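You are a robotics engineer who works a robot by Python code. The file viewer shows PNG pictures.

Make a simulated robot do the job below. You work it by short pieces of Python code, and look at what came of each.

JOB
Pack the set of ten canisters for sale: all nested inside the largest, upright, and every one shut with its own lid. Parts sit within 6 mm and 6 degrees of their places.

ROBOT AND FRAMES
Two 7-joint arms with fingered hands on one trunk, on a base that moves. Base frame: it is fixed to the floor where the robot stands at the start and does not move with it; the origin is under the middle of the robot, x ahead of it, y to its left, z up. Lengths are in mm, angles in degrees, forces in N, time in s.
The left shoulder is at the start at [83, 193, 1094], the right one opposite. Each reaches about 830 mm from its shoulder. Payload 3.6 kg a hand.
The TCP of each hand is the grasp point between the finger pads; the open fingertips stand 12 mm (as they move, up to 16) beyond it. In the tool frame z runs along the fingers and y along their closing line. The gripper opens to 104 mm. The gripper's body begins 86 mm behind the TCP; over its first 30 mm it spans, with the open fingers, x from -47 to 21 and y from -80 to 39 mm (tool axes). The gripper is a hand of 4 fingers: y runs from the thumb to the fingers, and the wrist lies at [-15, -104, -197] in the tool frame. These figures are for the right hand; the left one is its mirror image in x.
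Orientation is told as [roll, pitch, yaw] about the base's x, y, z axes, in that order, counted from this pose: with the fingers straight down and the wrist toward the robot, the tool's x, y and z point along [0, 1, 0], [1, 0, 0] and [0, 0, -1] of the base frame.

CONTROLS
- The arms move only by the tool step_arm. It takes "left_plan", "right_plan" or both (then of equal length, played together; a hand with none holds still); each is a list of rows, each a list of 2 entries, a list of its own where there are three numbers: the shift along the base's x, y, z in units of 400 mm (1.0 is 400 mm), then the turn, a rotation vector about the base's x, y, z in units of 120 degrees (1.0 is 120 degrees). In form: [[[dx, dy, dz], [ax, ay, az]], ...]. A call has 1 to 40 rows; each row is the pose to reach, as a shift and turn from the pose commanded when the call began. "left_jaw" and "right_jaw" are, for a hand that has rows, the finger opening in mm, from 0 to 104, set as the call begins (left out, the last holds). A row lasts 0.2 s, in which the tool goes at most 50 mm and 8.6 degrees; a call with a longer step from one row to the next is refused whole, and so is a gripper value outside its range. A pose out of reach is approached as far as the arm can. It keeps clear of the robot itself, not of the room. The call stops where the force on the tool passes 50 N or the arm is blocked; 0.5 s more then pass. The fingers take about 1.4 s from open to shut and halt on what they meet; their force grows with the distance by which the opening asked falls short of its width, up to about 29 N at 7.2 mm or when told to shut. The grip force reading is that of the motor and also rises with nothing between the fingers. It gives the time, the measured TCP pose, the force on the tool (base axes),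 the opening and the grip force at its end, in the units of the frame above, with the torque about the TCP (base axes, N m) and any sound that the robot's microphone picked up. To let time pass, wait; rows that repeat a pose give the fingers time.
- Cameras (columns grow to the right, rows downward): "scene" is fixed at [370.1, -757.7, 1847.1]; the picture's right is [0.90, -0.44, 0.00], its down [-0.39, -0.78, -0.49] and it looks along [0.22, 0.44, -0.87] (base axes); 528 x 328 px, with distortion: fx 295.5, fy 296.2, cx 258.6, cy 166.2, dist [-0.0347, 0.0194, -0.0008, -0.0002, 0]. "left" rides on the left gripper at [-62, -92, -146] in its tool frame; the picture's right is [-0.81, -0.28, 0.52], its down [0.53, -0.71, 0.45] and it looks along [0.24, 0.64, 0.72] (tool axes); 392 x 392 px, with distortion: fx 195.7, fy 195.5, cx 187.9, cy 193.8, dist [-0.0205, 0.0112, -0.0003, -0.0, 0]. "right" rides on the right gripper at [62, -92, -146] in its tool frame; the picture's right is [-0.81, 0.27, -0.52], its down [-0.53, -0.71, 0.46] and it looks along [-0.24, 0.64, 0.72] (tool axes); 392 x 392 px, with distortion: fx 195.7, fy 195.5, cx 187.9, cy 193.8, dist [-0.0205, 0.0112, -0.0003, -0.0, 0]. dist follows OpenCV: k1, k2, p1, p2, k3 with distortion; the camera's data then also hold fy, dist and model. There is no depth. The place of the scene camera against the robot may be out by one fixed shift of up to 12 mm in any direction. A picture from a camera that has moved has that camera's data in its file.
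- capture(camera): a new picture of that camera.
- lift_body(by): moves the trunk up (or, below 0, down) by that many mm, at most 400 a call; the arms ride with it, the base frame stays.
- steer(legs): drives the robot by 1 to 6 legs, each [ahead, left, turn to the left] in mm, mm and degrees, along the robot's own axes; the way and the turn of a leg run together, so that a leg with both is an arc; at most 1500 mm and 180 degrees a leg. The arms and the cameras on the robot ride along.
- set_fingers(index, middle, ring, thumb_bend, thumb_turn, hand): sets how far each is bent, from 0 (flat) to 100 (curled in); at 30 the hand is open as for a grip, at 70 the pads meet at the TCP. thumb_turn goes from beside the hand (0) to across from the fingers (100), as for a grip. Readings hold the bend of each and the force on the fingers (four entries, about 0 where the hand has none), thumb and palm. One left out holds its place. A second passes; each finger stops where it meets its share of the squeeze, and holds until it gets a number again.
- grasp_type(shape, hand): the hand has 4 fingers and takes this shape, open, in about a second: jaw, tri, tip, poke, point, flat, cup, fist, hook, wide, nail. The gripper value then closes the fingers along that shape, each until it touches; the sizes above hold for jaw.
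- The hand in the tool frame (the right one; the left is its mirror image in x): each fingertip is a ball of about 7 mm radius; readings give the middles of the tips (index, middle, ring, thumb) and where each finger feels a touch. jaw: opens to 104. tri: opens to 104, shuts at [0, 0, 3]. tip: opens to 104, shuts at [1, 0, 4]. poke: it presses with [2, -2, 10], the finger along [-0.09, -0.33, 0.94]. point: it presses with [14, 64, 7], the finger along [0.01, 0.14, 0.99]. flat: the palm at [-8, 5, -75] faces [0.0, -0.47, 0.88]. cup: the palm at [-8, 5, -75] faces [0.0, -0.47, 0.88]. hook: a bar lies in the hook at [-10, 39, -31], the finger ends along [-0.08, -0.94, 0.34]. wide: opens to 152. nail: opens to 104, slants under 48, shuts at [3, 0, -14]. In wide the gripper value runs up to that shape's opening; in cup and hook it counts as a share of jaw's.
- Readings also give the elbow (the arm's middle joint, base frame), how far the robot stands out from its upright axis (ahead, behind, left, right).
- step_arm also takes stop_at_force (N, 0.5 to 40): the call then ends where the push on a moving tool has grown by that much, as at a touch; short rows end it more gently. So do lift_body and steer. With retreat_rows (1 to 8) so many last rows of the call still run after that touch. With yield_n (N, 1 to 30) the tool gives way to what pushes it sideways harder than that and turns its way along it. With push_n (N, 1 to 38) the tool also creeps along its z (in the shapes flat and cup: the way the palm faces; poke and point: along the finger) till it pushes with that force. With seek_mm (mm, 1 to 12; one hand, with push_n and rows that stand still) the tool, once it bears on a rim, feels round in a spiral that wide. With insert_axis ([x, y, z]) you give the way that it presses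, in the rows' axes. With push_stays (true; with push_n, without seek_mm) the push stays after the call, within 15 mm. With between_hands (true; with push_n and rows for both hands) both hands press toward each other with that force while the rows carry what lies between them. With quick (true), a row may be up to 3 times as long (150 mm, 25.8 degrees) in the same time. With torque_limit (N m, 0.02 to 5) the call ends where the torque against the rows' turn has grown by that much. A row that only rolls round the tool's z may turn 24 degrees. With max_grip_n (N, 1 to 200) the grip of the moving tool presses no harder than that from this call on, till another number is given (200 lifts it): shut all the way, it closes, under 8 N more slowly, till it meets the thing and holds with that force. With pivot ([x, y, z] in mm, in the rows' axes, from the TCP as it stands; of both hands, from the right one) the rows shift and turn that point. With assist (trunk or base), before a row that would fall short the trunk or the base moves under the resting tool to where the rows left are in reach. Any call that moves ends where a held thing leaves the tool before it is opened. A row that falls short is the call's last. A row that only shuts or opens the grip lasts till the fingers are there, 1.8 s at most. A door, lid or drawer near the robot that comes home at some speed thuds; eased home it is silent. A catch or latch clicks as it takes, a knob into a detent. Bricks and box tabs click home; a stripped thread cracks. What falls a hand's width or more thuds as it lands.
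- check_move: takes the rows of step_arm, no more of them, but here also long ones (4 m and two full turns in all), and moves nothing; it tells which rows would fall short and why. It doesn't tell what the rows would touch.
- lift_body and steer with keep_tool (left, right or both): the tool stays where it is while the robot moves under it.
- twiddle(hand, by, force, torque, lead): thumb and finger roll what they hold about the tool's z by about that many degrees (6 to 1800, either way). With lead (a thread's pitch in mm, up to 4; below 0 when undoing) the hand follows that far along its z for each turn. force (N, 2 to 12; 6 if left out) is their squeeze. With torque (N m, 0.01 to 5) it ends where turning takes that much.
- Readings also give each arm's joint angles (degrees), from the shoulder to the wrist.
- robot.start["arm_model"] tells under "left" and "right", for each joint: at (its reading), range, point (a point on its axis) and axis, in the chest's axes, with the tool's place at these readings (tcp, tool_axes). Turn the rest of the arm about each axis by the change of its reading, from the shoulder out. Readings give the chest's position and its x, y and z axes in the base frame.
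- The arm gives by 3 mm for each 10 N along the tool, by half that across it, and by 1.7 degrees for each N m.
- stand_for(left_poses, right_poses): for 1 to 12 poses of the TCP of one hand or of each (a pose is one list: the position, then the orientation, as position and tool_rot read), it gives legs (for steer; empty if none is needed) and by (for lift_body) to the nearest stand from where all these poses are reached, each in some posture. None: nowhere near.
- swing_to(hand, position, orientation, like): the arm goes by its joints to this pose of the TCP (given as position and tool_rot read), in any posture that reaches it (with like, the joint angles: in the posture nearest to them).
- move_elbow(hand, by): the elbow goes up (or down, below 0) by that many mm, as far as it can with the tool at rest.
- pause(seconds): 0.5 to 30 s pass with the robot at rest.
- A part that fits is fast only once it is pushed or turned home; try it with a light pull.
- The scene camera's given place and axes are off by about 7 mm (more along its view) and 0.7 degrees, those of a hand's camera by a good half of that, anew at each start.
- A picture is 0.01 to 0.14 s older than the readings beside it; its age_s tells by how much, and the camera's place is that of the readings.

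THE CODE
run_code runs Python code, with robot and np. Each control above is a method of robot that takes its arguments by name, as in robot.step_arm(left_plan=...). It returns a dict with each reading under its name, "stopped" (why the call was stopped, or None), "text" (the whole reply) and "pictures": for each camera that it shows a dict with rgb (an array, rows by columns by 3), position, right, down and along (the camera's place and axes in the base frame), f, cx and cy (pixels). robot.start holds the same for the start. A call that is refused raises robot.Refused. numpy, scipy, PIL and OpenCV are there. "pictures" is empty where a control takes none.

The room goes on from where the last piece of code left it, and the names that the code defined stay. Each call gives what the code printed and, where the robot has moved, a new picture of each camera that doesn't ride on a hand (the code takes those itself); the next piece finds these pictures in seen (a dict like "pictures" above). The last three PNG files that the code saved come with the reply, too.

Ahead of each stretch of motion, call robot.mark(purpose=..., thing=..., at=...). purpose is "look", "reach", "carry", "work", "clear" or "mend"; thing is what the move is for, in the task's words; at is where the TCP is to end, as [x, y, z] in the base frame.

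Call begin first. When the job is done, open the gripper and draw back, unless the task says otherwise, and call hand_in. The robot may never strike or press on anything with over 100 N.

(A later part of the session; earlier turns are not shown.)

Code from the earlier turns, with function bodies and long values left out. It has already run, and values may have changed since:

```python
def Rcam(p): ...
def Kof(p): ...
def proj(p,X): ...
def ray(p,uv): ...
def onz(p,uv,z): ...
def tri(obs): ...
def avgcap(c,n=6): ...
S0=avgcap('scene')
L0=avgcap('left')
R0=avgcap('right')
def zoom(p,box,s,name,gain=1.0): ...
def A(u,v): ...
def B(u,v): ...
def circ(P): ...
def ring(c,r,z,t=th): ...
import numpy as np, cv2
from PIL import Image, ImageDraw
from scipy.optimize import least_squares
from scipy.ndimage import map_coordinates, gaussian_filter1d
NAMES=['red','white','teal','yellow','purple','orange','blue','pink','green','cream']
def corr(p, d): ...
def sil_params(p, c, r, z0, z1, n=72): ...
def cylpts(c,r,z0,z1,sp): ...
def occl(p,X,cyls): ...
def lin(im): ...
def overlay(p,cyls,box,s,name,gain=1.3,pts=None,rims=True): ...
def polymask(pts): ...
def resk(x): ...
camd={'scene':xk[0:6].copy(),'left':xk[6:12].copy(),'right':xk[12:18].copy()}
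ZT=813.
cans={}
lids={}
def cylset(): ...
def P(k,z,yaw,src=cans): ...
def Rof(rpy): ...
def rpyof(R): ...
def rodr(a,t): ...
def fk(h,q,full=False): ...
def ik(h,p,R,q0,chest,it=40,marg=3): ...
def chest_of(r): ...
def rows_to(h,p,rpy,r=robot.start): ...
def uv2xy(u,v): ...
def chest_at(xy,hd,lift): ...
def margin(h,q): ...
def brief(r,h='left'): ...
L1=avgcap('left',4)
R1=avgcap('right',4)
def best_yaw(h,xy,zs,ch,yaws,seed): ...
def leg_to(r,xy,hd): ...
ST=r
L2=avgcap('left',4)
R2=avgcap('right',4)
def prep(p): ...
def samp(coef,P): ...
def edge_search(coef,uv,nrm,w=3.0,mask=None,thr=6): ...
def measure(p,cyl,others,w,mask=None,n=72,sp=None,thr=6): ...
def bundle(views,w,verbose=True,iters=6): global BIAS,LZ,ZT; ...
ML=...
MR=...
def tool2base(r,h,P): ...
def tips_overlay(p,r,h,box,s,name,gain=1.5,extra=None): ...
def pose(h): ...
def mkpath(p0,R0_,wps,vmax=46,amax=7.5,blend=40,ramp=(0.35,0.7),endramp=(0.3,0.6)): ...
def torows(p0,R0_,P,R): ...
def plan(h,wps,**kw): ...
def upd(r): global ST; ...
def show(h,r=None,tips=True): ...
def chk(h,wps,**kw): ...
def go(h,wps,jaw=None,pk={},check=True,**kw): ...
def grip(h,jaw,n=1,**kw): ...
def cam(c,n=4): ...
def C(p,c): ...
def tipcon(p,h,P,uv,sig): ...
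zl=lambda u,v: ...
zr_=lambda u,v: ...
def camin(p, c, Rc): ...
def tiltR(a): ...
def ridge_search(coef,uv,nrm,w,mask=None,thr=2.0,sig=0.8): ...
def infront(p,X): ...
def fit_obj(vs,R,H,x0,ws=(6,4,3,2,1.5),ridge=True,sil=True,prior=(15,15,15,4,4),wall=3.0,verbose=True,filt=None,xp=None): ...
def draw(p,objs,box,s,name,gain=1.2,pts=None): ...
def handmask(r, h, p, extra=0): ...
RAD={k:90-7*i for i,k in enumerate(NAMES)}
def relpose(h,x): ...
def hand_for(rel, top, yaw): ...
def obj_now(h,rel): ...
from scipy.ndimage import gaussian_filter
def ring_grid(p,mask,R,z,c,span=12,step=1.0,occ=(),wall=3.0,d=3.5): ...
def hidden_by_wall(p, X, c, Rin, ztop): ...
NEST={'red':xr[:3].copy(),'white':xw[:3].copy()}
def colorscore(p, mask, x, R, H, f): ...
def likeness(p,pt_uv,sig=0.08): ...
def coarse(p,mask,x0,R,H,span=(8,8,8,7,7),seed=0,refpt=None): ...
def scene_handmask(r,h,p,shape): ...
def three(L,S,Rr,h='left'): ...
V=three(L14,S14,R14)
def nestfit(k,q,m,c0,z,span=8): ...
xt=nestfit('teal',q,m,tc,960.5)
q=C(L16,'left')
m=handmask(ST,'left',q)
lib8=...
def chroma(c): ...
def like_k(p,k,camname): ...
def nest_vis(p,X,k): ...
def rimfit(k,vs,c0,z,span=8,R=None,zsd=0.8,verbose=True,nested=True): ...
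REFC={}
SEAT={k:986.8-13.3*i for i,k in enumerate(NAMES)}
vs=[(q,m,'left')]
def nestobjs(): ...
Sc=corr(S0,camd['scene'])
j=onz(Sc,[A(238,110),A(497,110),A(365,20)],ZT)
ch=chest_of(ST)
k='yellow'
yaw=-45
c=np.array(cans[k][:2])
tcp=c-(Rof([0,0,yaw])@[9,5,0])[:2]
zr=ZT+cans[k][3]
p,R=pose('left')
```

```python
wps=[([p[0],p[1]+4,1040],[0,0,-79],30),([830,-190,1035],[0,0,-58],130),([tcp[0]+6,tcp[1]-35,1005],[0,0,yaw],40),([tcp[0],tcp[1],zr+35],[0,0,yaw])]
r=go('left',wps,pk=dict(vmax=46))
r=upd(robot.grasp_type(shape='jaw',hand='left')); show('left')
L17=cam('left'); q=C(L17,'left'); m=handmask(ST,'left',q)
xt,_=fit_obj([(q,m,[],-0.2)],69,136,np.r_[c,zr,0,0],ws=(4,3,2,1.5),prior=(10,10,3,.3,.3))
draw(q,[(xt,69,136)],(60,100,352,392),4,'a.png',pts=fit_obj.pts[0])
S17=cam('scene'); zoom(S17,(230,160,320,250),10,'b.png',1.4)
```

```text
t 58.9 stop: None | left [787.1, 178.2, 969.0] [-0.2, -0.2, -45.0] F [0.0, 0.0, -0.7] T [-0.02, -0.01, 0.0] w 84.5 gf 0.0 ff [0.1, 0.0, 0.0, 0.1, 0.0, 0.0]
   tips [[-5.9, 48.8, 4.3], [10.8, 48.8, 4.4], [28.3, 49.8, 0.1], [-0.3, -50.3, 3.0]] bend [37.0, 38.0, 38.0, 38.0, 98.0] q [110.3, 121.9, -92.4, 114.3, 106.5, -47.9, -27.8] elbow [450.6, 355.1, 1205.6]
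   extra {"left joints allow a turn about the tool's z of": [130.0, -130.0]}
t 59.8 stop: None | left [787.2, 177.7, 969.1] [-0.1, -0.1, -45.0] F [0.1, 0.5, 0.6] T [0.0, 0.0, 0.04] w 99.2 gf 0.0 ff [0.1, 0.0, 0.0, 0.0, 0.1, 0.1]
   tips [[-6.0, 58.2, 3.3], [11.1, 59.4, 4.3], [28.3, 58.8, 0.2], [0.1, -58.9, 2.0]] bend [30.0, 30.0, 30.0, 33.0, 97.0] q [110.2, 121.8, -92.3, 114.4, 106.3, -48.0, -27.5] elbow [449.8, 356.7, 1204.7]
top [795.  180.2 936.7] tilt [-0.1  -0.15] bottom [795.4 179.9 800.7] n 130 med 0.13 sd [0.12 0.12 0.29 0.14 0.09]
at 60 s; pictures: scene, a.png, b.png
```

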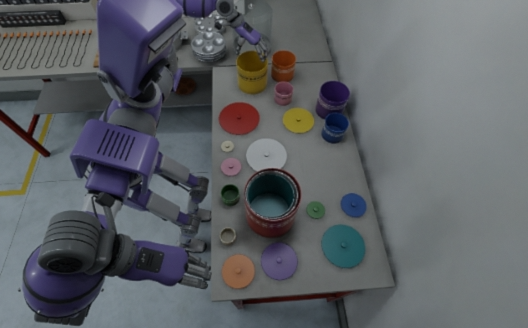

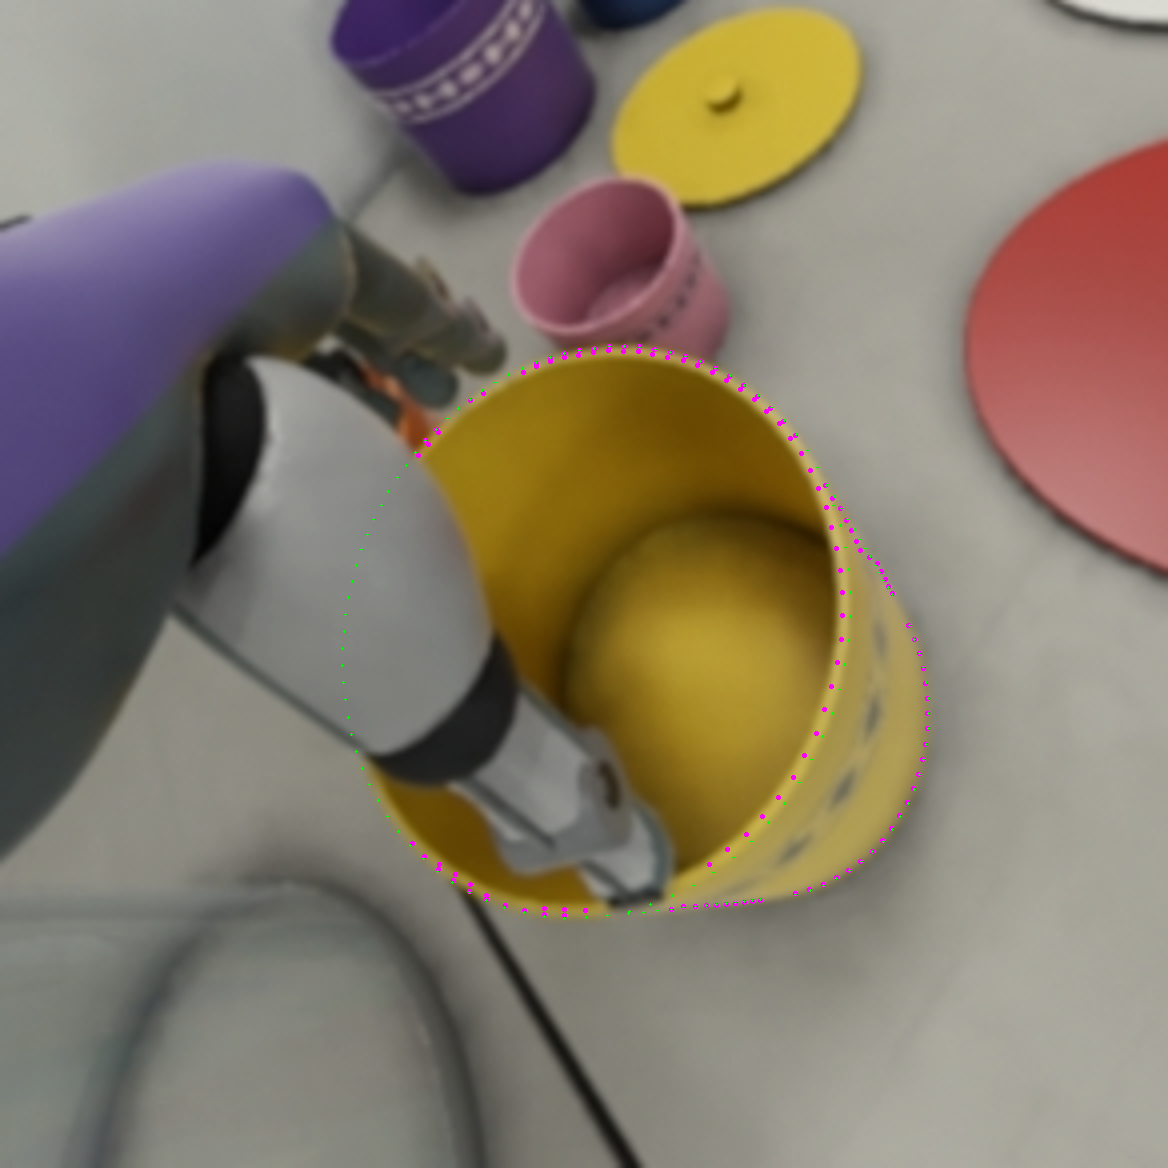

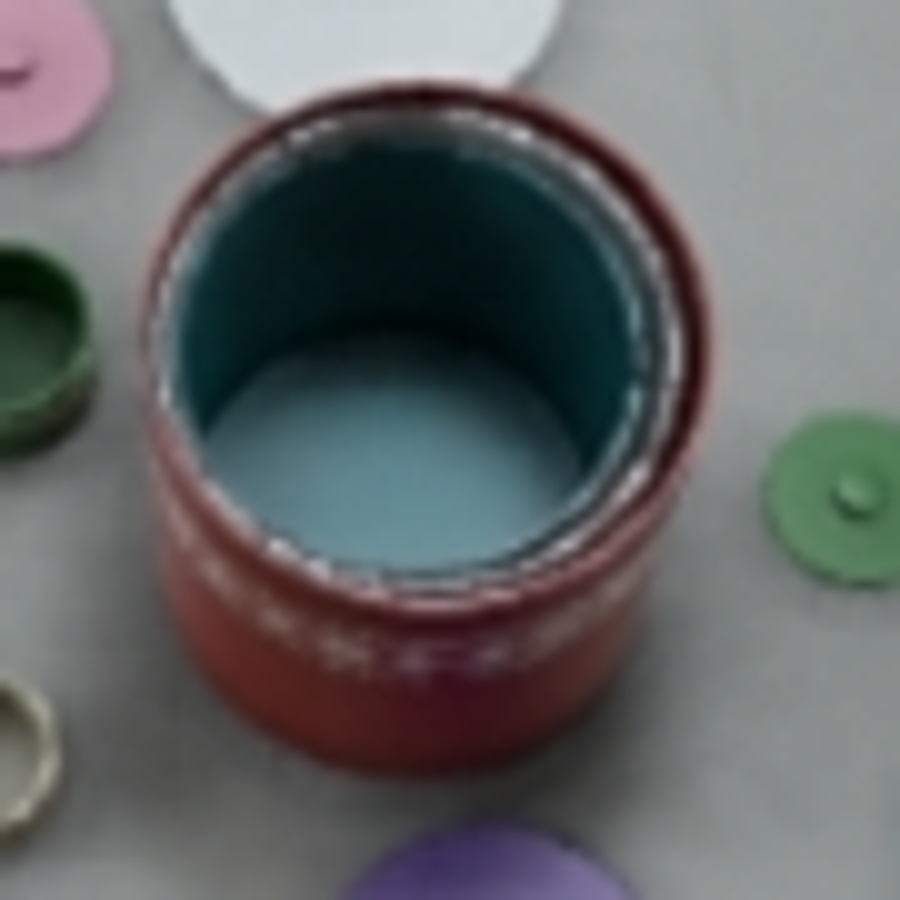

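```python
tcp=xt[:2]-(Rof([0,0,yaw])@[9,6,0])[:2]; zr=xt[2]
r=go('left',[([tcp[0],tcp[1],zr+22],[0,0,yaw],5),([tcp[0],tcp[1],zr-28],[0,0,yaw])],jaw=74,pk=dict(vmax=18,ramp=(0.25,0.4,0.7)))
r=grip('left',104,n=4)
```

```text
t 61.5 stop: None | left [784.8, 178.5, 908.2] [0.2, 0.1, -45.1] F [-0.5, -0.2, 0.3] T [-0.02, 0.0, -0.01] w 76.7 gf 0.0 ff [0.0, 0.1, 0.1, 0.0, 0.0, 0.0]
   tips [[-6.3, 44.1, 4.2], [11.1, 44.2, 3.8], [26.3, 45.9, 0.6], [0.2, -44.9, 3.2]] bend [42.0, 42.0, 41.0, 40.0, 99.0] q [111.9, 119.2, -105.8, 112.2, 102.6, -37.8, -30.3] elbow [464.0, 352.9, 1196.4]
   extra {"left joints allow a turn about the tool's z of": [170.0, -10.0]}
t 67.6 stop: None | left [784.9, 178.3, 908.0] [0.2, 0.2, -45.1] F [0.9, 0.5, -1.6] T [-0.02, 0.04, 0.02] w 97.8 gf 0.1 ff [0.0, 17.4, 7.1, 0.0, 24.3, 0.0]
   tips [[-5.6, 58.3, 2.7], [11.8, 59.0, 3.7], [28.7, 61.1, -0.3], [1.1, -52.5, 4.0]] bend [31.0, 30.0, 29.0, 32.0, 98.0] q [111.9, 119.2, -105.8, 112.2, 102.6, -37.8, -30.2] elbow [464.0, 352.9, 1196.4]
   extra {'left_mean force': [0.02, 0.01, -0.72], 'left_touch': [None, [11.0, 72.0, -13.2], [30.9, 68.0, -16.9], [-3.8, -60.2, 9.4]], 'right_mean force': [0.01, 0.03, 0.1], "left joints allow a turn about the tool's z of": [170.0, -10.0]}
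at 68 s; pictures: scene
```

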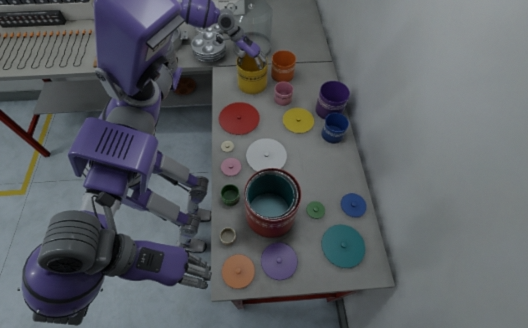

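```python
robot.mark(purpose='carry',thing='yellow canister',at=[575,-435,918])
p,R=pose('left')
r=go('left',[(p+[0,0,30],None)],pk=dict(vmax=15))
def heldfit(k,H,x0,h='left',crs=True,name='a.png',span=(6,6,8,7,7),box=(60,100,352,392)):
    L=cam(h); q=C(L,h); m=handmask(ST,h,q)
    x=coarse(q,m,x0,RAD[k],H,span=span) if crs else x0
    x,bot=fit_obj([(q,m,[],-0.2)],RAD[k],H,x,ws=(3,2,1.5))
    rel=relpose(h,x); print('rel',rel[0].round(1),rel[1].round(3))
    draw(q,[(x,RAD[k],H)],box,4,name,pts=fit_obj.pts[0]); heldfit.L=L
    return x,rel
x,rel=heldfit('yellow',136,np.r_[tool2base(ST,'left',[9,6,-28])[0],0,0])
```

```text
t 70.2 stop: None | left [785.3, 178.4, 935.8] [0.2, 0.1, -45.1] F [0.2, -0.4, -1.9] T [-0.02, 0.03, 0.01] w 97.9 gf 0.1 ff [0.0, 17.4, 5.4, 0.1, 22.4, 0.0]
   tips [[-5.6, 58.3, 2.7], [11.8, 59.0, 3.7], [27.1, 60.2, -0.2], [3.0, -52.2, 4.5]] bend [31.0, 30.0, 30.0, 32.0, 98.0] q [112.3, 121.0, -100.4, 113.9, 102.9, -43.1, -28.4] elbow [454.8, 356.6, 1201.2]
   extra {'left_touch': [None, [10.7, 72.2, -12.8], [29.9, 67.8, -16.8], [-0.8, -60.6, 6.5]], "left joints allow a turn about the tool's z of": [170.0, -160.0]}
coarse [794.1 181.2 966.6  -1.1   1.4] 43.1
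top [795.2 180.5 965. ] tilt [-0.68  0.61] bottom [793.8 178.9 829. ] n 122 med 0.2 sd [0.11 0.11 0.17 0.13 0.08]
rel [  8.6   5.5 -29.1] [ 0.019 -0.003 -1.   ]
at 72 s; pictures: scene, a.png
```

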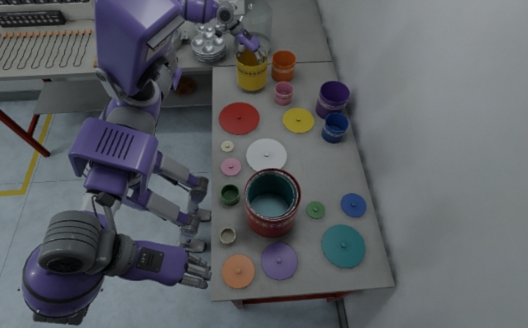

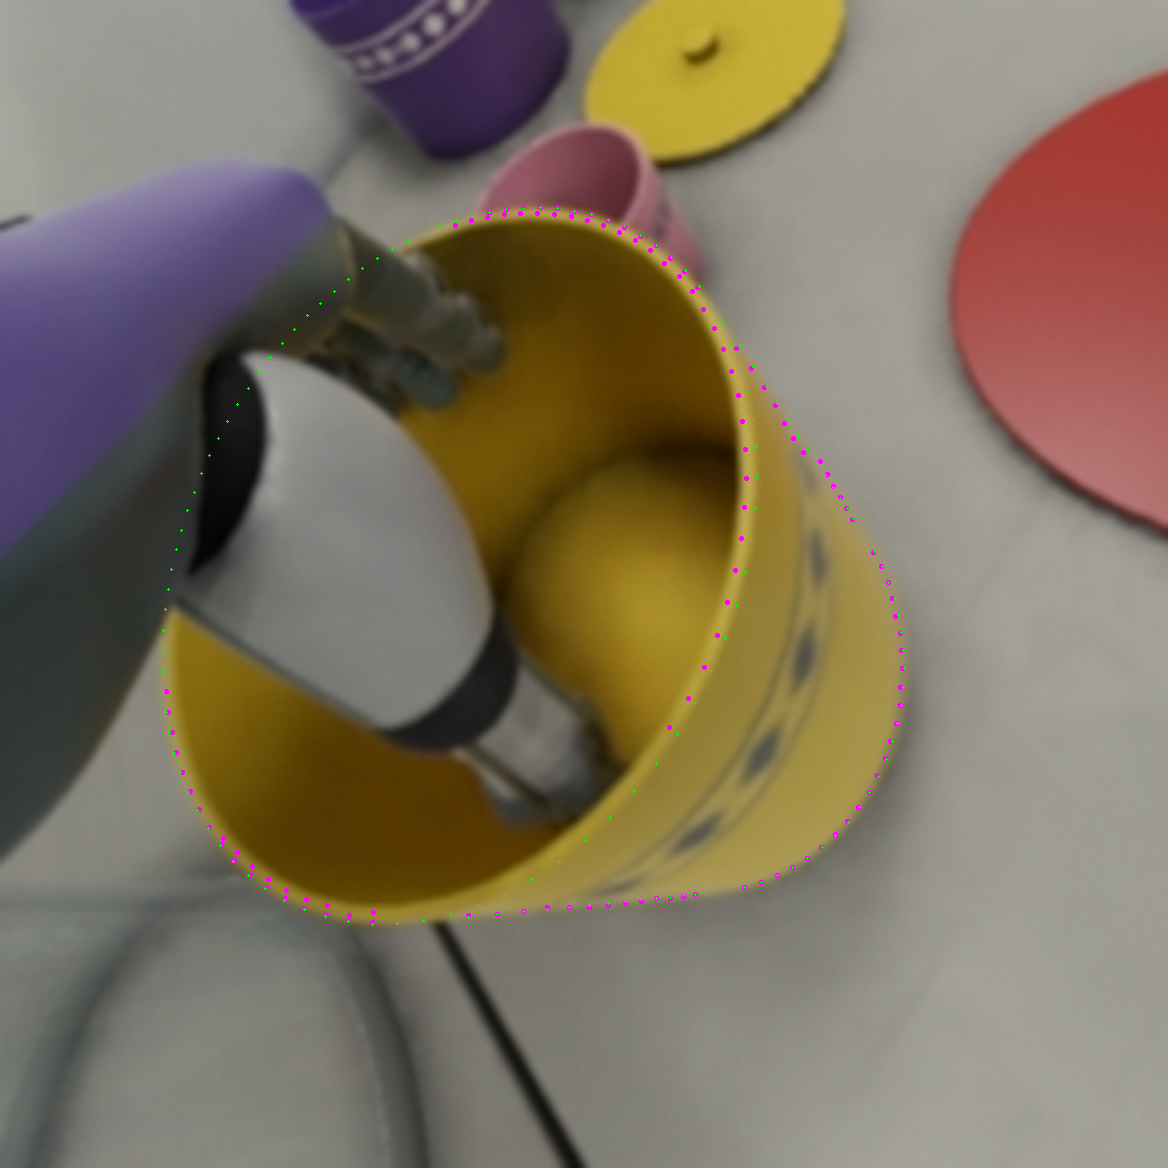

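```python
ims=[]
for i in range(4):
    rr=robot.capture(camera='left'); pp=rr['pictures']['left']; print(rr['text'][:80].replace('\n',' '))
    ims.append(np.array(Image.fromarray(pp['rgb']).crop((90,140,300,340)).resize((630,600),Image.BICUBIC)))
Image.fromarray(np.vstack([np.hstack(ims[:2]),np.hstack(ims[2:])])).save('b.png')
x,rel=heldfit('yellow',136,x,crs=False)
```

```text
taken
taken
taken
taken
top [795.2 180.9 964.9] tilt [-1.28  1.53] bottom [791.6 177.9 829. ] n 127 med 0.15 sd [0.11 0.11 0.16 0.12 0.08]
rel [  8.9   5.2 -29.1] [ 0.038  0.001 -0.999]
at 79 s; pictures: b.png, a.png
```

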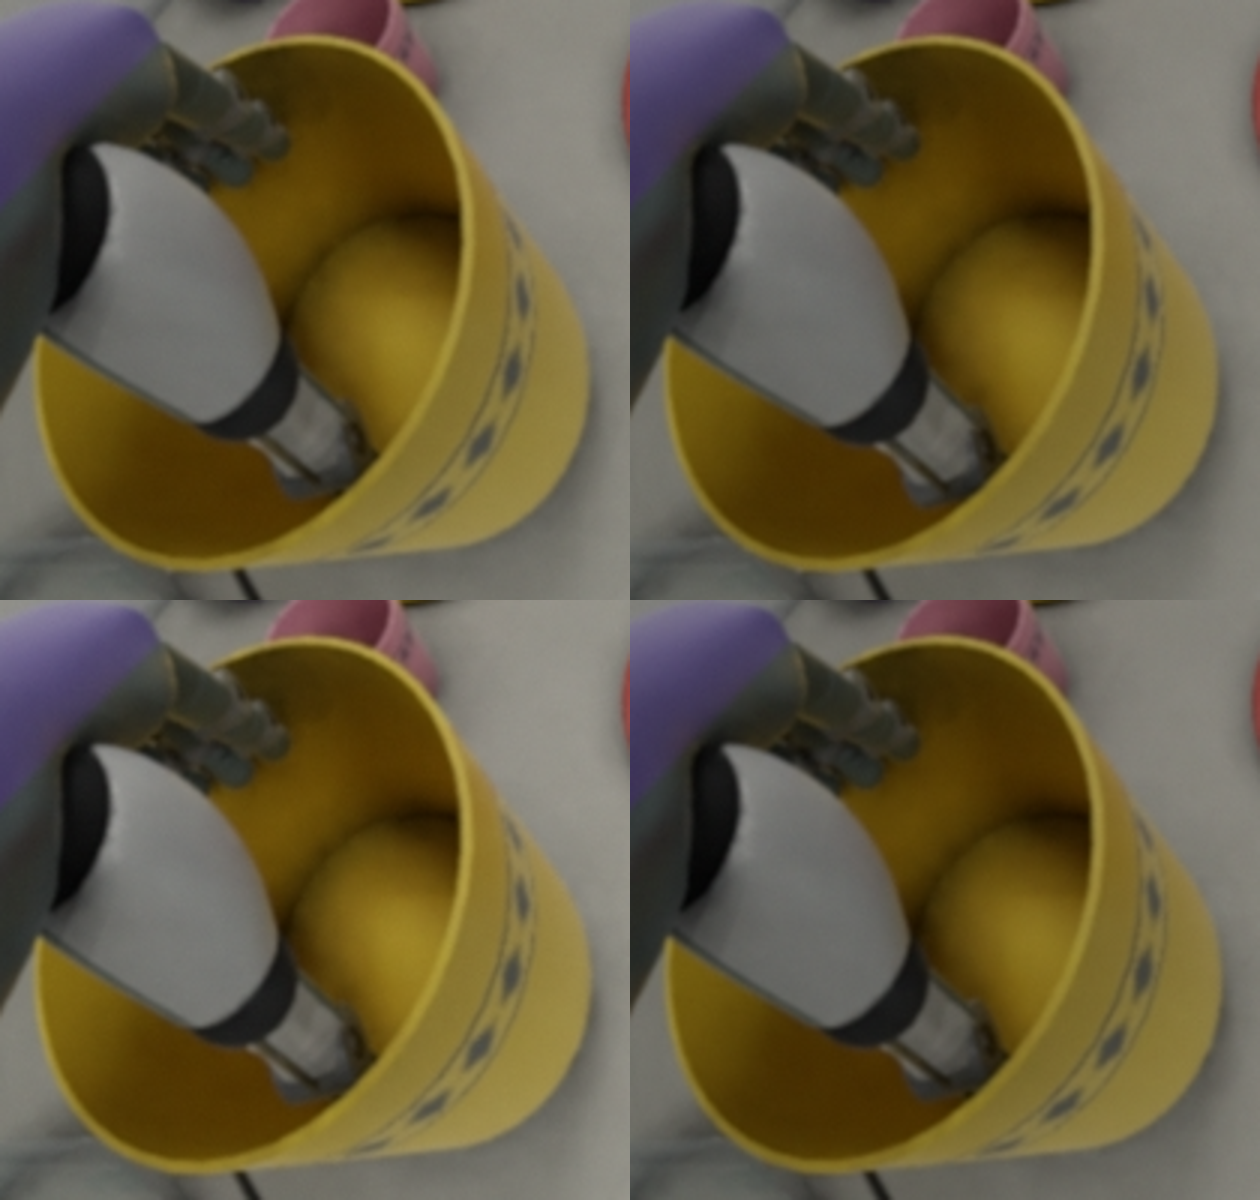

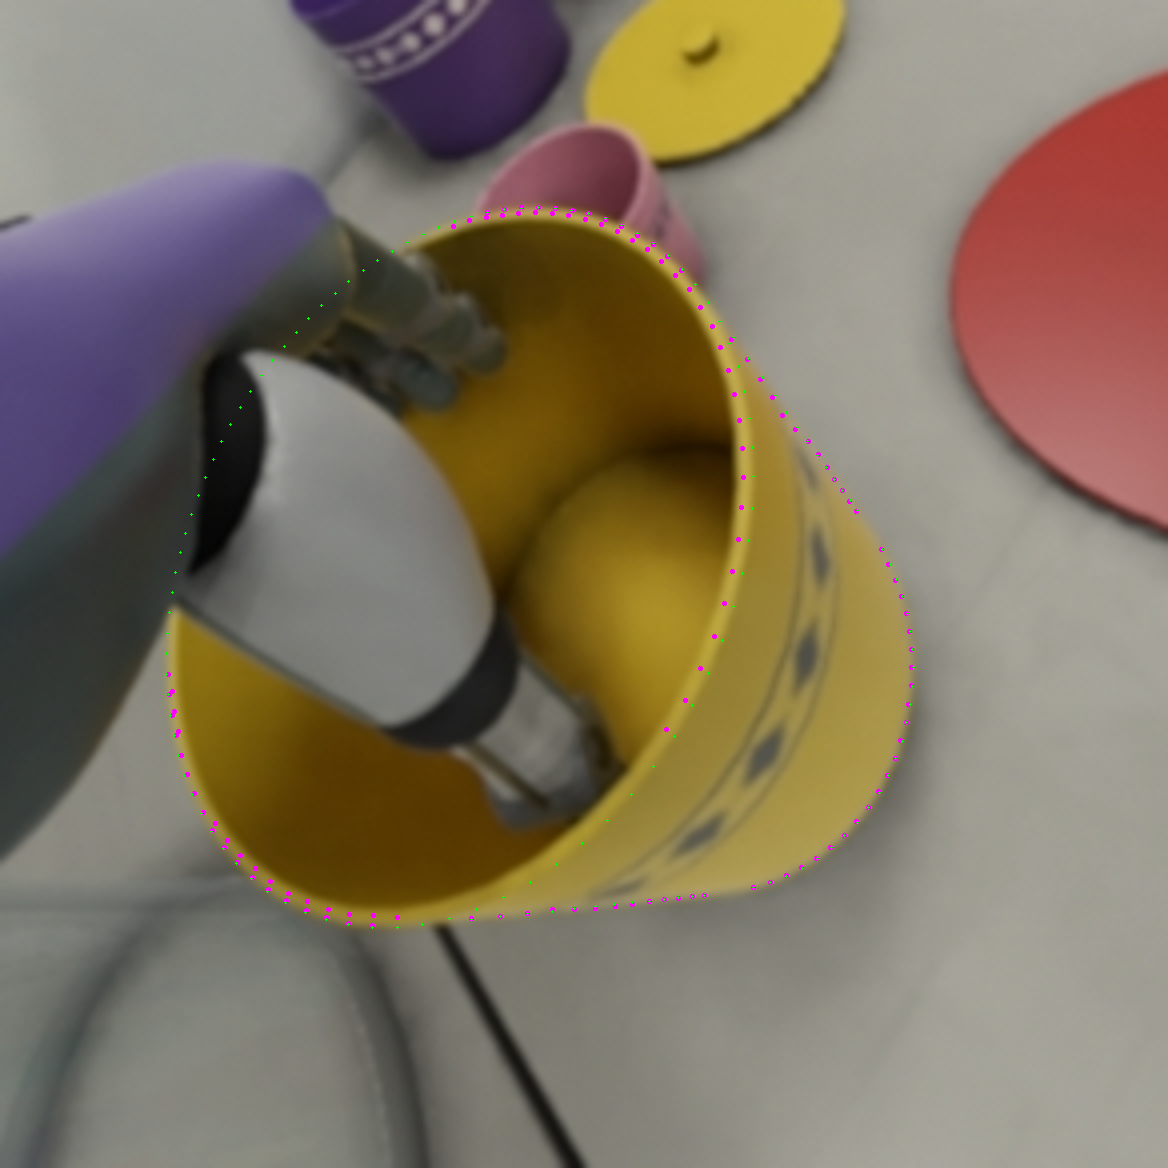

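```python
rel=(rel[0],np.array([0.025,0,-1])/np.linalg.norm([0.025,0,-1]))
tc=NEST['teal'][:2]+[0,-0.5]
pt,Rt=hand_for(rel,[tc[0],tc[1],SEAT['teal']+14+136],-80)
p,R=pose('left'); zt=pt[2]+42
r=go('left',[([p[0]+5,p[1]-10,p[2]+110],[0,0,-46],50),([830,-170,zt],[0,0,-58],130),([pt[0],pt[1],zt+5],Rt,25),(pt,Rt)],pk=dict(vmax=42))
L18=cam('left',1); R18=cam('right',1); S18=prep(dict(r['pictures']['scene'],f32=r['pictures']['scene']['rgb'].astype(float)))
V=three(L18,S18,R18)
x,bot=fit_obj(V[:1],69,136,obj_now('left',rel),ws=(4,2.5,1.5))
print(relpose('left',x))
draw(V[0][0],[(x,69,136)]+nestobjs(),(60,100,352,392),4,'a.png',pts=fit_obj.pts[0])
draw(V[2][0],[(x,69,136)]+nestobjs(),(0,0,160,220),5,'c.png',gain=1.5)
```

```text
t 85.7 stop: None | left [568.5, -430.4, 1083.0] [1.5, 0.3, -79.7] F [-0.9, -0.5, -1.2] T [-0.02, 0.02, 0.0] w 97.9 gf 0.0 ff [0.1, 12.9, 0.0, 0.0, 13.0, 0.0]
   tips [[-5.8, 58.5, 2.3], [10.7, 61.1, 3.7], [28.4, 59.7, 0.1], [-0.9, -49.7, 4.1]] bend [30.0, 29.0, 30.0, 32.0, 98.0] q [117.9, 13.3, -76.9, 106.4, 68.8, -77.6, 46.1] elbow [705.6, -81.7, 1217.4]
   extra {'left_touch': [None, [10.2, 73.3, -14.8], None, [-4.7, -57.7, 5.4]], "left joints allow a turn about the tool's z of": [120.0, -110.0]}
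Traceback (most recent call last):
  File "code46", line 7, in <module>
    L18=cam('left',1); R18=cam('right',1); S18=prep(dict(r['pictures']['scene'],f32=r['pictures']['scene']['rgb'].astype(float)))
                                                         ~~~~~~~~~~~~~^^^^^^^^^
KeyError: 'scene'
at 87 s; pictures: scene
```

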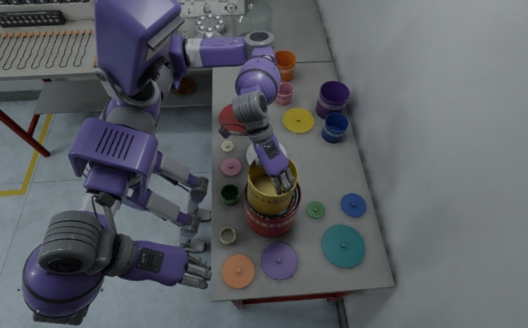

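```python
S18=prep(dict(seen['scene'],f32=seen['scene']['rgb'].astype(float)))
V=three(L18,S18,R18)
x=coarse(V[0][0],V[0][1],obj_now('left',rel),69,136,span=(6,6,6,6,6))
x,bot=fit_obj(V[:1],69,136,x,ws=(3,2.5,1.5))
print(relpose('left',x))
draw(V[0][0],[(x,69,136)]+nestobjs(),(60,100,352,392),4,'a.png',pts=fit_obj.pts[0])
draw(V[2][0],[(x,69,136)]+nestobjs(),(0,0,160,220),5,'c.png',gain=1.5)
```

```text
coarse [ 5.777e+02 -4.359e+02  1.113e+03 -7.000e-01  3.200e+00] 47.3
top [ 578.3 -436.6 1111.7] tilt [-0.63  2.79] bottom [ 571.7 -438.1  975.8] n 124 med 0.15 sd [0.1  0.16 0.14 0.15 0.1 ]
(array([  9.28079709,   7.74441958, -28.47254255]), array([ 0.07603464, -0.00739808, -0.99707773]))
at 87 s; pictures: a.png, c.png
```

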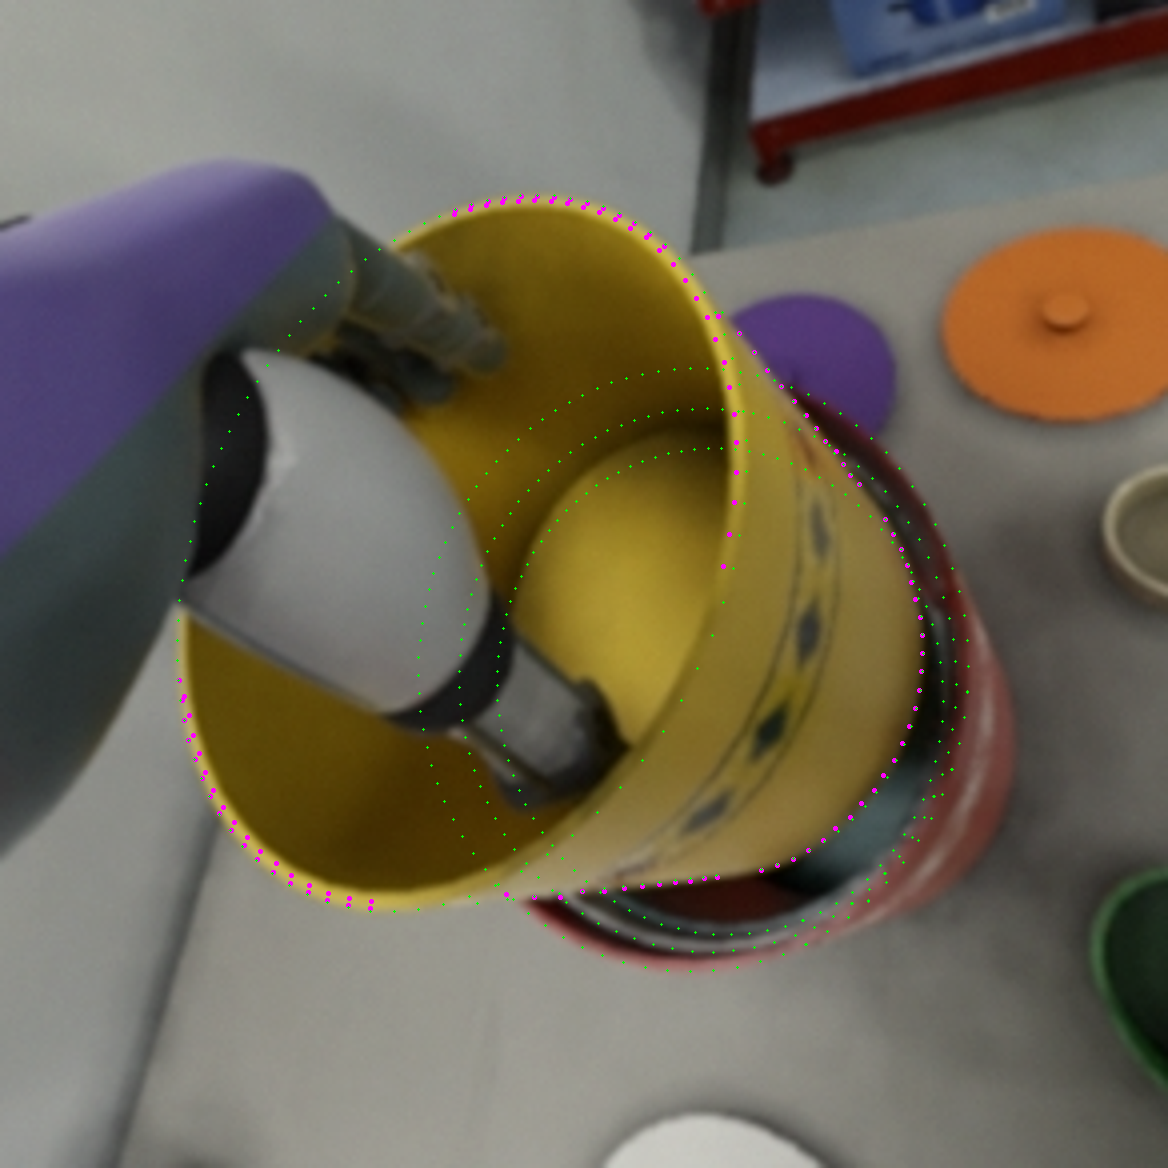

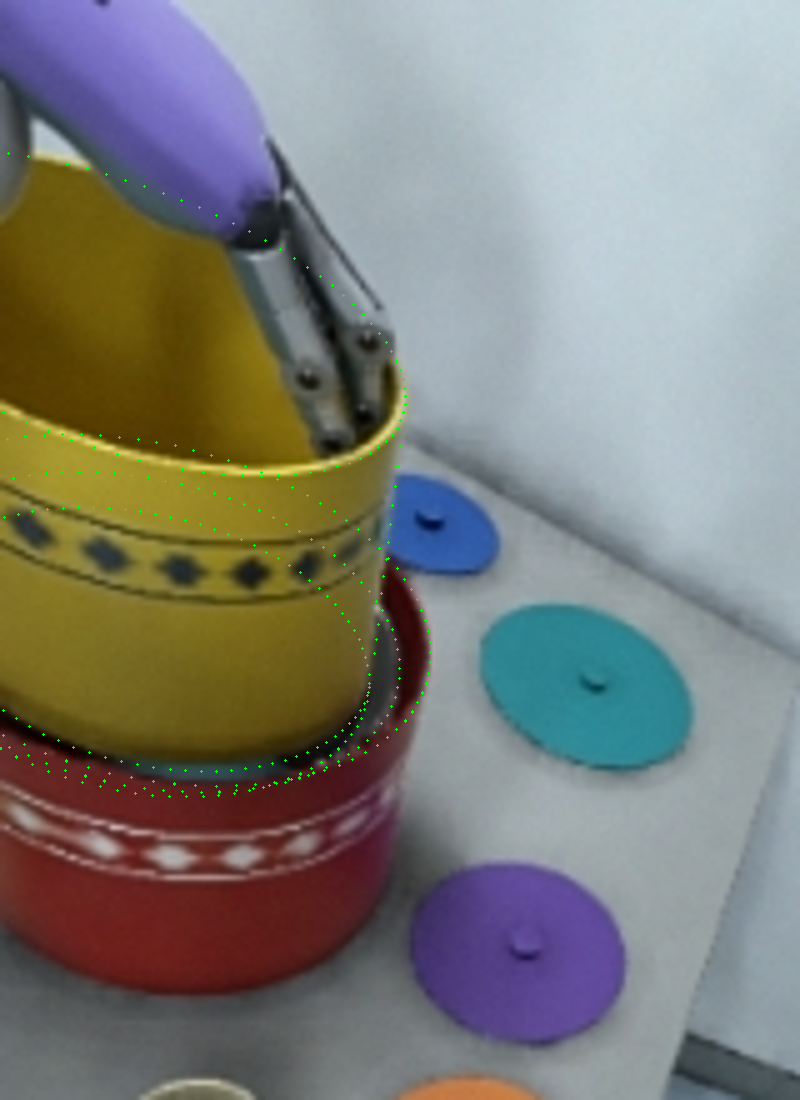

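```python
rel=relpose('left',x); tc=NEST['teal'][:2]
p1,R1_=hand_for(rel,[tc[0],tc[1],SEAT['teal']+4+136],-80)
r=go('left',[(p1,R1_)],pk=dict(vmax=6,ramp=(),endramp=()))
L19=cam('left',1); q=C(L19,'left'); m=handmask(ST,'left',q)
x,bot=fit_obj([(q,m,[],-0.2)],69,136,obj_now('left',rel),ws=(5,3,2,1.5))
rel=relpose('left',x); print(rel,tc)
draw(q,[(x,69,136)]+nestobjs(),(60,100,352,392),4,'a.png',pts=fit_obj.pts[0])
```

```text
t 90.3 stop: None | left [570.7, -422.8, 1071.7] [4.2, 0.5, -80.4] F [-0.6, 0.2, -1.5] T [0.04, 0.03, -0.04] w 97.7 gf 0.1 ff [0.0, 12.3, 0.5, 0.1, 12.9, 0.0]
   tips [[-5.8, 58.5, 2.3], [10.7, 57.5, 4.8], [28.0, 58.7, -0.1], [-0.5, -52.5, 4.7]] bend [30.0, 30.0, 30.0, 32.0, 98.0] q [118.9, 14.0, -79.4, 108.9, 67.1, -77.3, 47.0] elbow [704.2, -79.1, 1219.3]
   extra {'left_touch': [None, [11.6, 72.1, -11.9], [31.6, 67.7, -17.0], [-4.9, -59.7, 1.9]], "left joints allow a turn about the tool's z of": [130.0, -110.0]}
top [ 578.5 -427.6 1100.1] tilt [0.57 1.1 ] bottom [ 575.9 -426.3  964.2] n 123 med 0.19 sd [0.11 0.16 0.14 0.16 0.11]
(array([  8.97118273,   5.80599644, -27.89356477]), array([ 0.09047075,  0.00431984, -0.99588974])) [ 579.5 -431.3]
at 91 s; pictures: scene, a.png
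```

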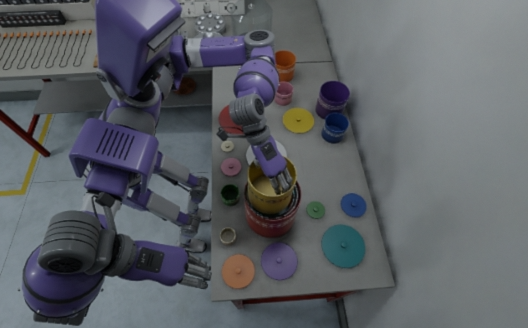

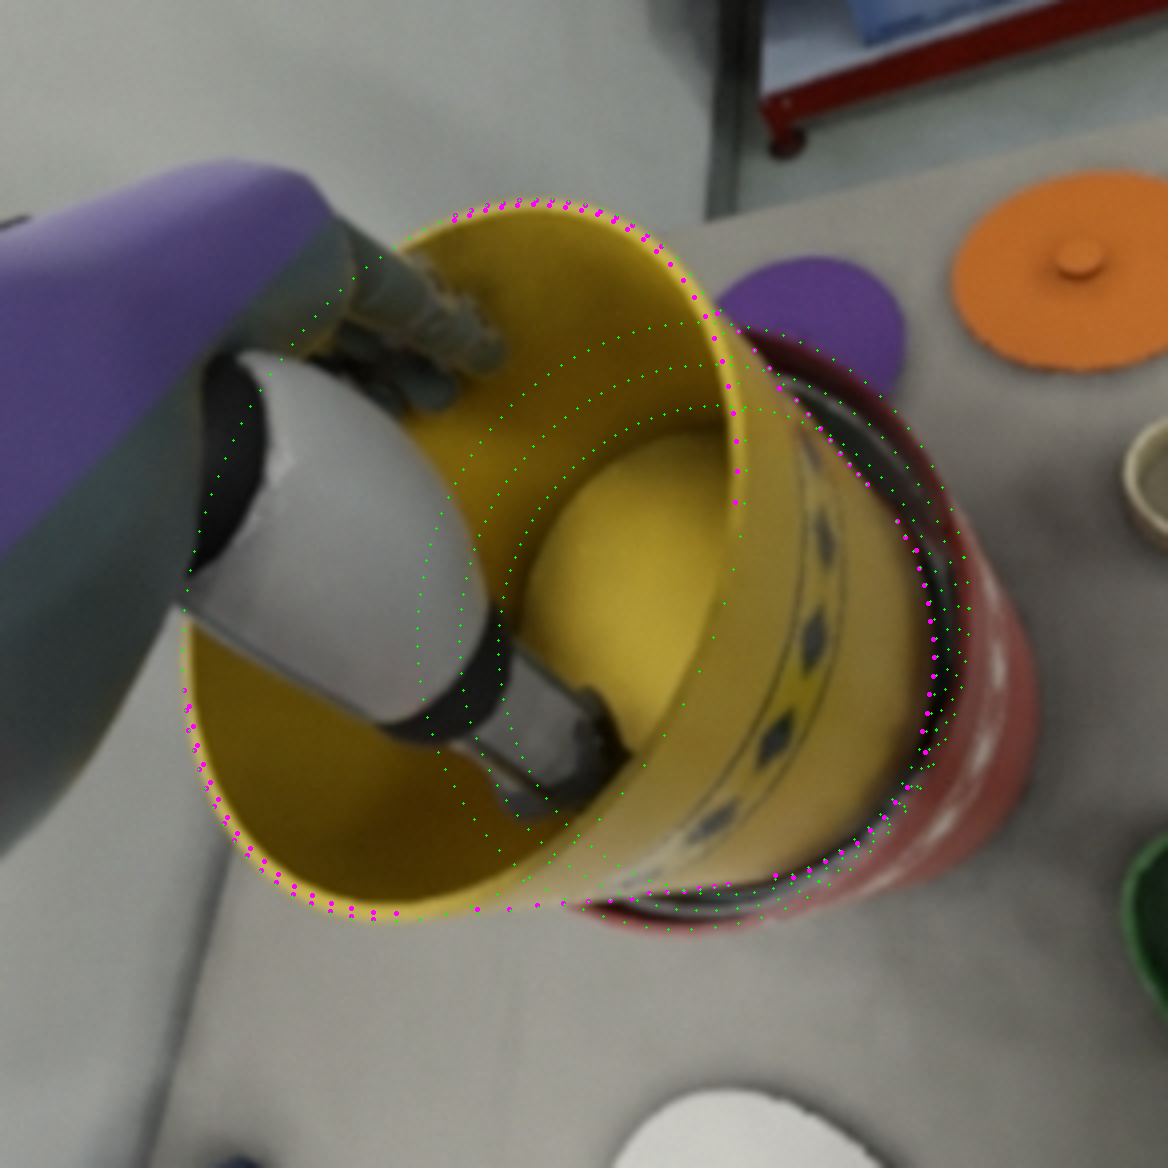

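```python
a=np.array([0.096,0.0,-1]); rel=(np.array([9.1,6.3,-27.9]),a/np.linalg.norm(a))
p1,R1_=hand_for(rel,[tc[0],tc[1],SEAT['teal']+3+136],-80)
p2,_=hand_for(rel,[tc[0],tc[1],SEAT['teal']-18+136],-80)
print(p1-pose('left')[0])
r=go('left',[(p1,R1_,1),(p2,R1_)],pk=dict(vmax=4,ramp=(),endramp=()),stop_at_force=4)
L19=cam('left',1); q=C(L19,'left'); m=handmask(ST,'left',q)
x,bot=fit_obj([(q,m,[],-0.2)],69,136,obj_now('left',rel),ws=(5,3,2,1.5),filt=lambda vi,kind,Xl,e:Xl[:,2]>-100)
print(relpose('left',x))
draw(q,[(x,69,136)]+nestobjs(),(60,100,352,392),4,'a.png',pts=fit_obj.pts[0])
```

```text
[ 1.41091631 -3.40570716 -1.14192072]
t 95.3 stop: None | left [572.5, -424.9, 1047.5] [5.3, -0.5, -80.0] F [0.0, 0.5, -1.9] T [-0.02, 0.01, 0.02] w 98.1 gf 0.1 ff [0.1, 11.9, 0.1, 0.0, 11.9, 0.0]
   tips [[-5.8, 58.5, 2.3], [10.9, 59.1, 3.8], [27.5, 59.6, 0.1], [-0.5, -52.5, 4.7]] bend [30.0, 30.0, 30.0, 17.0, 99.0] q [116.7, 13.9, -81.8, 109.8, 62.3, -76.2, 48.7] elbow [706.6, -81.4, 1203.9]
   extra {'left_touch': [None, [11.0, 72.0, -12.8], None, [-3.8, -60.0, 8.0]], "left joints allow a turn about the tool's z of": [140.0, -110.0]}
top [ 580.2 -431.2 1077.2] tilt [0.29 0.33] bottom [ 579.5 -430.5  941.2] n 91 med 0.12 sd [0.11 0.18 0.14 0.22 0.17]
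(array([  9.22563902,   7.79568433, -28.90901242]), array([ 0.09708493,  0.01463008, -0.99516857]))
at 96 s; pictures: scene, a.png
```

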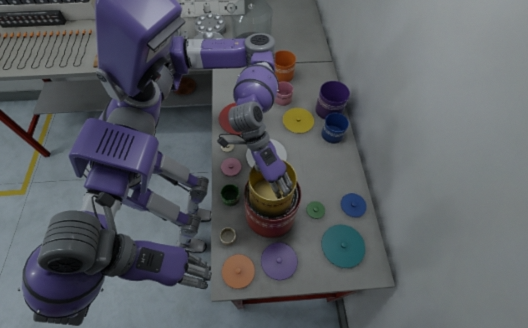

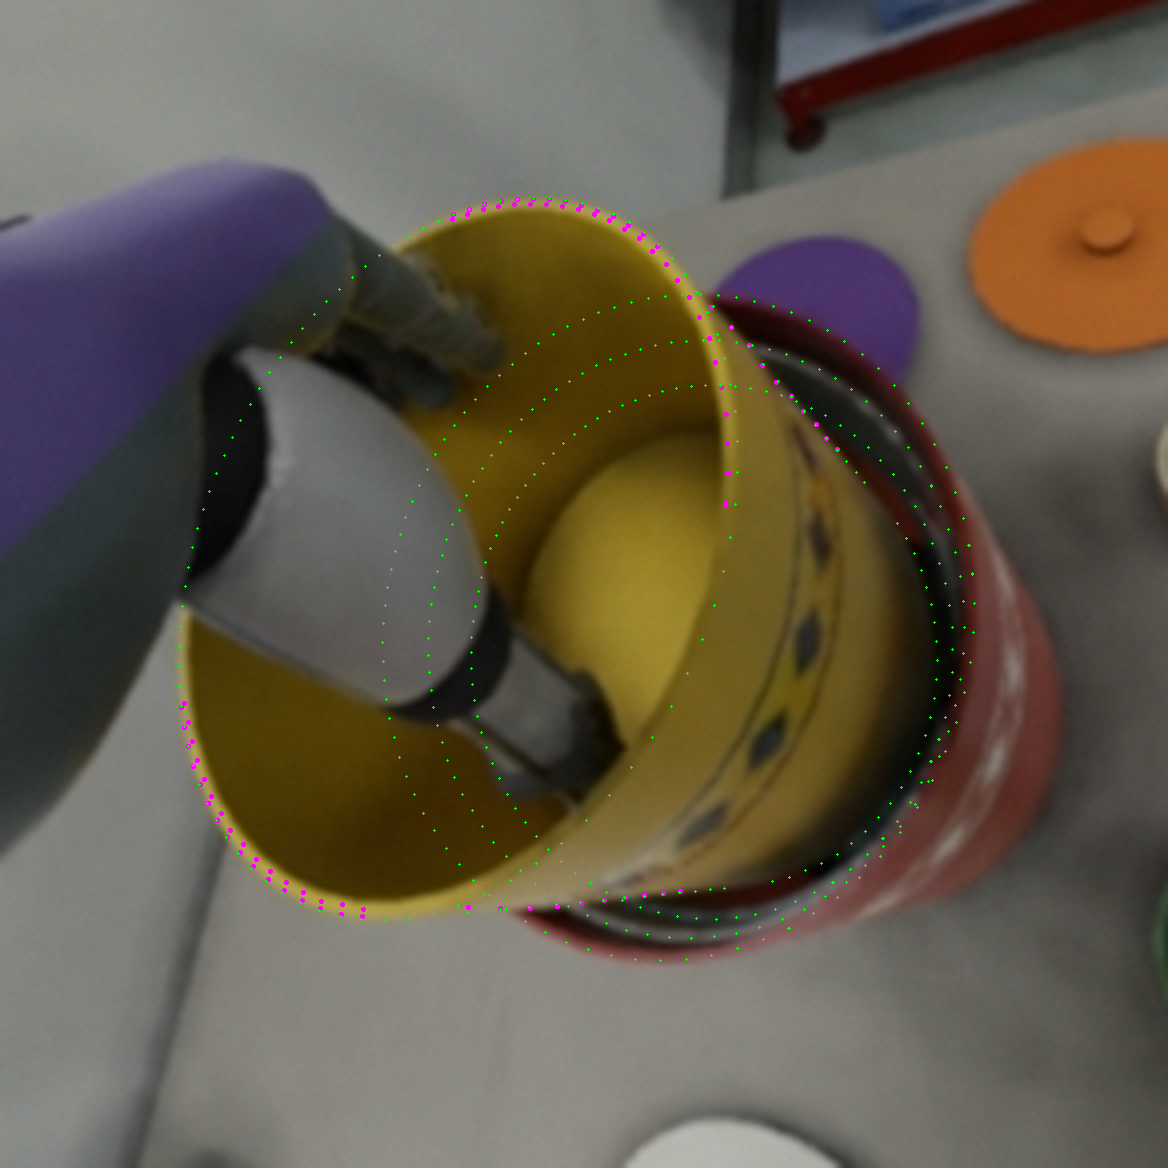

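```python
a=np.array([0.097,0.007,-1]); rel=(np.array([9.2,7.0,-28.5]),a/np.linalg.norm(a))
d=NEST['red'][:2]-NEST['teal'][:2]; d/=np.linalg.norm(d); tc2=NEST['red'][:2]+d*5.5
p2,R1_=hand_for(rel,[tc[0],tc[1],SEAT['yellow']+25],-80)
p3,_=hand_for(rel,[tc2[0],tc2[1],SEAT['yellow']+6],-80)
r=go('left',[(p2,R1_,8),(p3,R1_)],pk=dict(vmax=22,ramp=(0.4,0.7),endramp=(0.2,0.3,0.4,0.7)))
print(obj_now('left',rel).round(1))
if r['stopped'] is None:
    p4,_=hand_for(rel,[tc2[0],tc2[1],SEAT['yellow']-5],-80)
    r=go('left',[(p4,R1_)],pk=dict(vmax=2.5,ramp=(),endramp=()),stop_at_force=3)
    print(obj_now('left',rel).round(1))
robot.mark(purpose='clear',thing='yellow canister',at=[float(v) for v in pose('left')[0]])
r=grip('left',72)
L20=cam('left',2); q=C(L20,'left'); m=handmask(ST,'left',q); vs=[(q,m,'left')]
for k,c0 in(('red',NEST['red']),('white',NEST['red']),('teal',NEST['red']),('yellow',NEST['red'])): NEST[k]=rimfit(k,vs,c0,SEAT[k]-0.7,zsd=1.5)
draw(q,nestobjs(),(40,40,392,392),4,'a.png',pts=rimfit.pts[0])
```

```text
t 100.8 stop: None | left [577.3, -440.0, 924.3] [5.7, -0.2, -79.8] F [-0.6, 1.2, -1.5] T [0.01, -0.01, 0.0] w 97.8 gf 0.1 ff [0.1, 8.6, 0.0, 0.0, 8.9, 0.1]
   tips [[-5.8, 58.5, 2.3], [11.9, 59.2, 4.2], [27.5, 59.6, 0.1], [-1.1, -50.3, 2.8]] bend [30.0, 30.0, 30.0, 32.0, 97.0] q [105.2, 12.1, -92.7, 104.9, 46.8, -66.9, 51.1] elbow [697.9, -89.3, 1137.0]
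   extra {'left_touch': [None, [11.7, 72.3, -13.3], None, [-5.2, -59.8, 7.3]], "left joints allow a turn about the tool's z of": [130.0, -110.0]}
[ 5.847e+02 -4.457e+02  9.536e+02  2.000e-01 -1.000e-01]
t 103.2 stop: stopped in row 5 (left hand): the force on the tool changed by as much as was asked; the commanded pose now lies on the row's line, as far along as the tool got | left [576.6, -440.2, 915.3] [5.7, -0.4, -80.4] F [-0.6, 0.0, 0.1] T [-0.13, -0.07, -0.03] w 97.9 gf 0.2 ff [0.1, 8.3, 0.1, 0.0, 9.1, 0.0]
   tips [[-5.8, 58.5, 2.3], [10.9, 58.5, 4.1], [27.5, 59.6, 0.1], [-1.1, -50.3, 2.8]] bend [30.0, 30.0, 30.0, 32.0, 97.0] q [104.1, 12.3, -93.2, 104.8, 45.4, -65.9, 50.9] elbow [697.4, -82.9, 1133.2]
   extra {'left_touch': [None, [10.9, 73.6, -12.9], None, [-5.3, -59.5, 7.5]], "left joints allow a turn about the tool's z of": [130.0, -110.0], 'stopped in row 5 (left hand)': "the force on the tool changed by as much as was asked; the commanded pose now lies on the row's line, as far along as the tool got"}
[ 5.840e+02 -4.458e+02  9.446e+02  0.000e+00 -2.000e-01]
t 104.2 stop: None | left [576.6, -440.0, 915.0] [5.7, -0.3, -80.4] F [0.9, 0.2, -0.1] T [-0.01, 0.0, -0.02] w 82.0 gf 0.0 ff [0.0, 0.0, 0.1, 0.0, 0.0, 0.0]
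   tips [[-5.5, 45.7, 3.6], [11.0, 47.3, 3.7], [26.9, 44.1, -0.4], [-0.1, -45.2, 3.8]] bend [41.0, 39.0, 42.0, 37.0, 98.0] q [104.2, 12.2, -93.2, 104.6, 45.7, -66.0, 50.7] elbow [697.4, -82.9, 1133.2]
   extra {'left_mean force': [-0.15, 0.41, 0.23], 'right_mean force': [-0.08, 0.17, -0.04], "left joints allow a turn about the tool's z of": [130.0, -110.0]}
red [ 582.6 -439.3  986. ] grid [ 581.9 -438.5] 33.4 n 45 med 0.16
white [ 582.7 -438.7  973.5] grid [ 583.4 -439. ] 36.6 n 42 med 0.1
teal [ 584.3 -442.2  959.2] grid [ 584.4 -442. ] 45.8 n 57 med 0.11
yellow [ 582.9 -444.8  945.8] grid [ 583.9 -445. ] 38.2 n 47 med 0.08
at 104 s; pictures: scene, a.png
```

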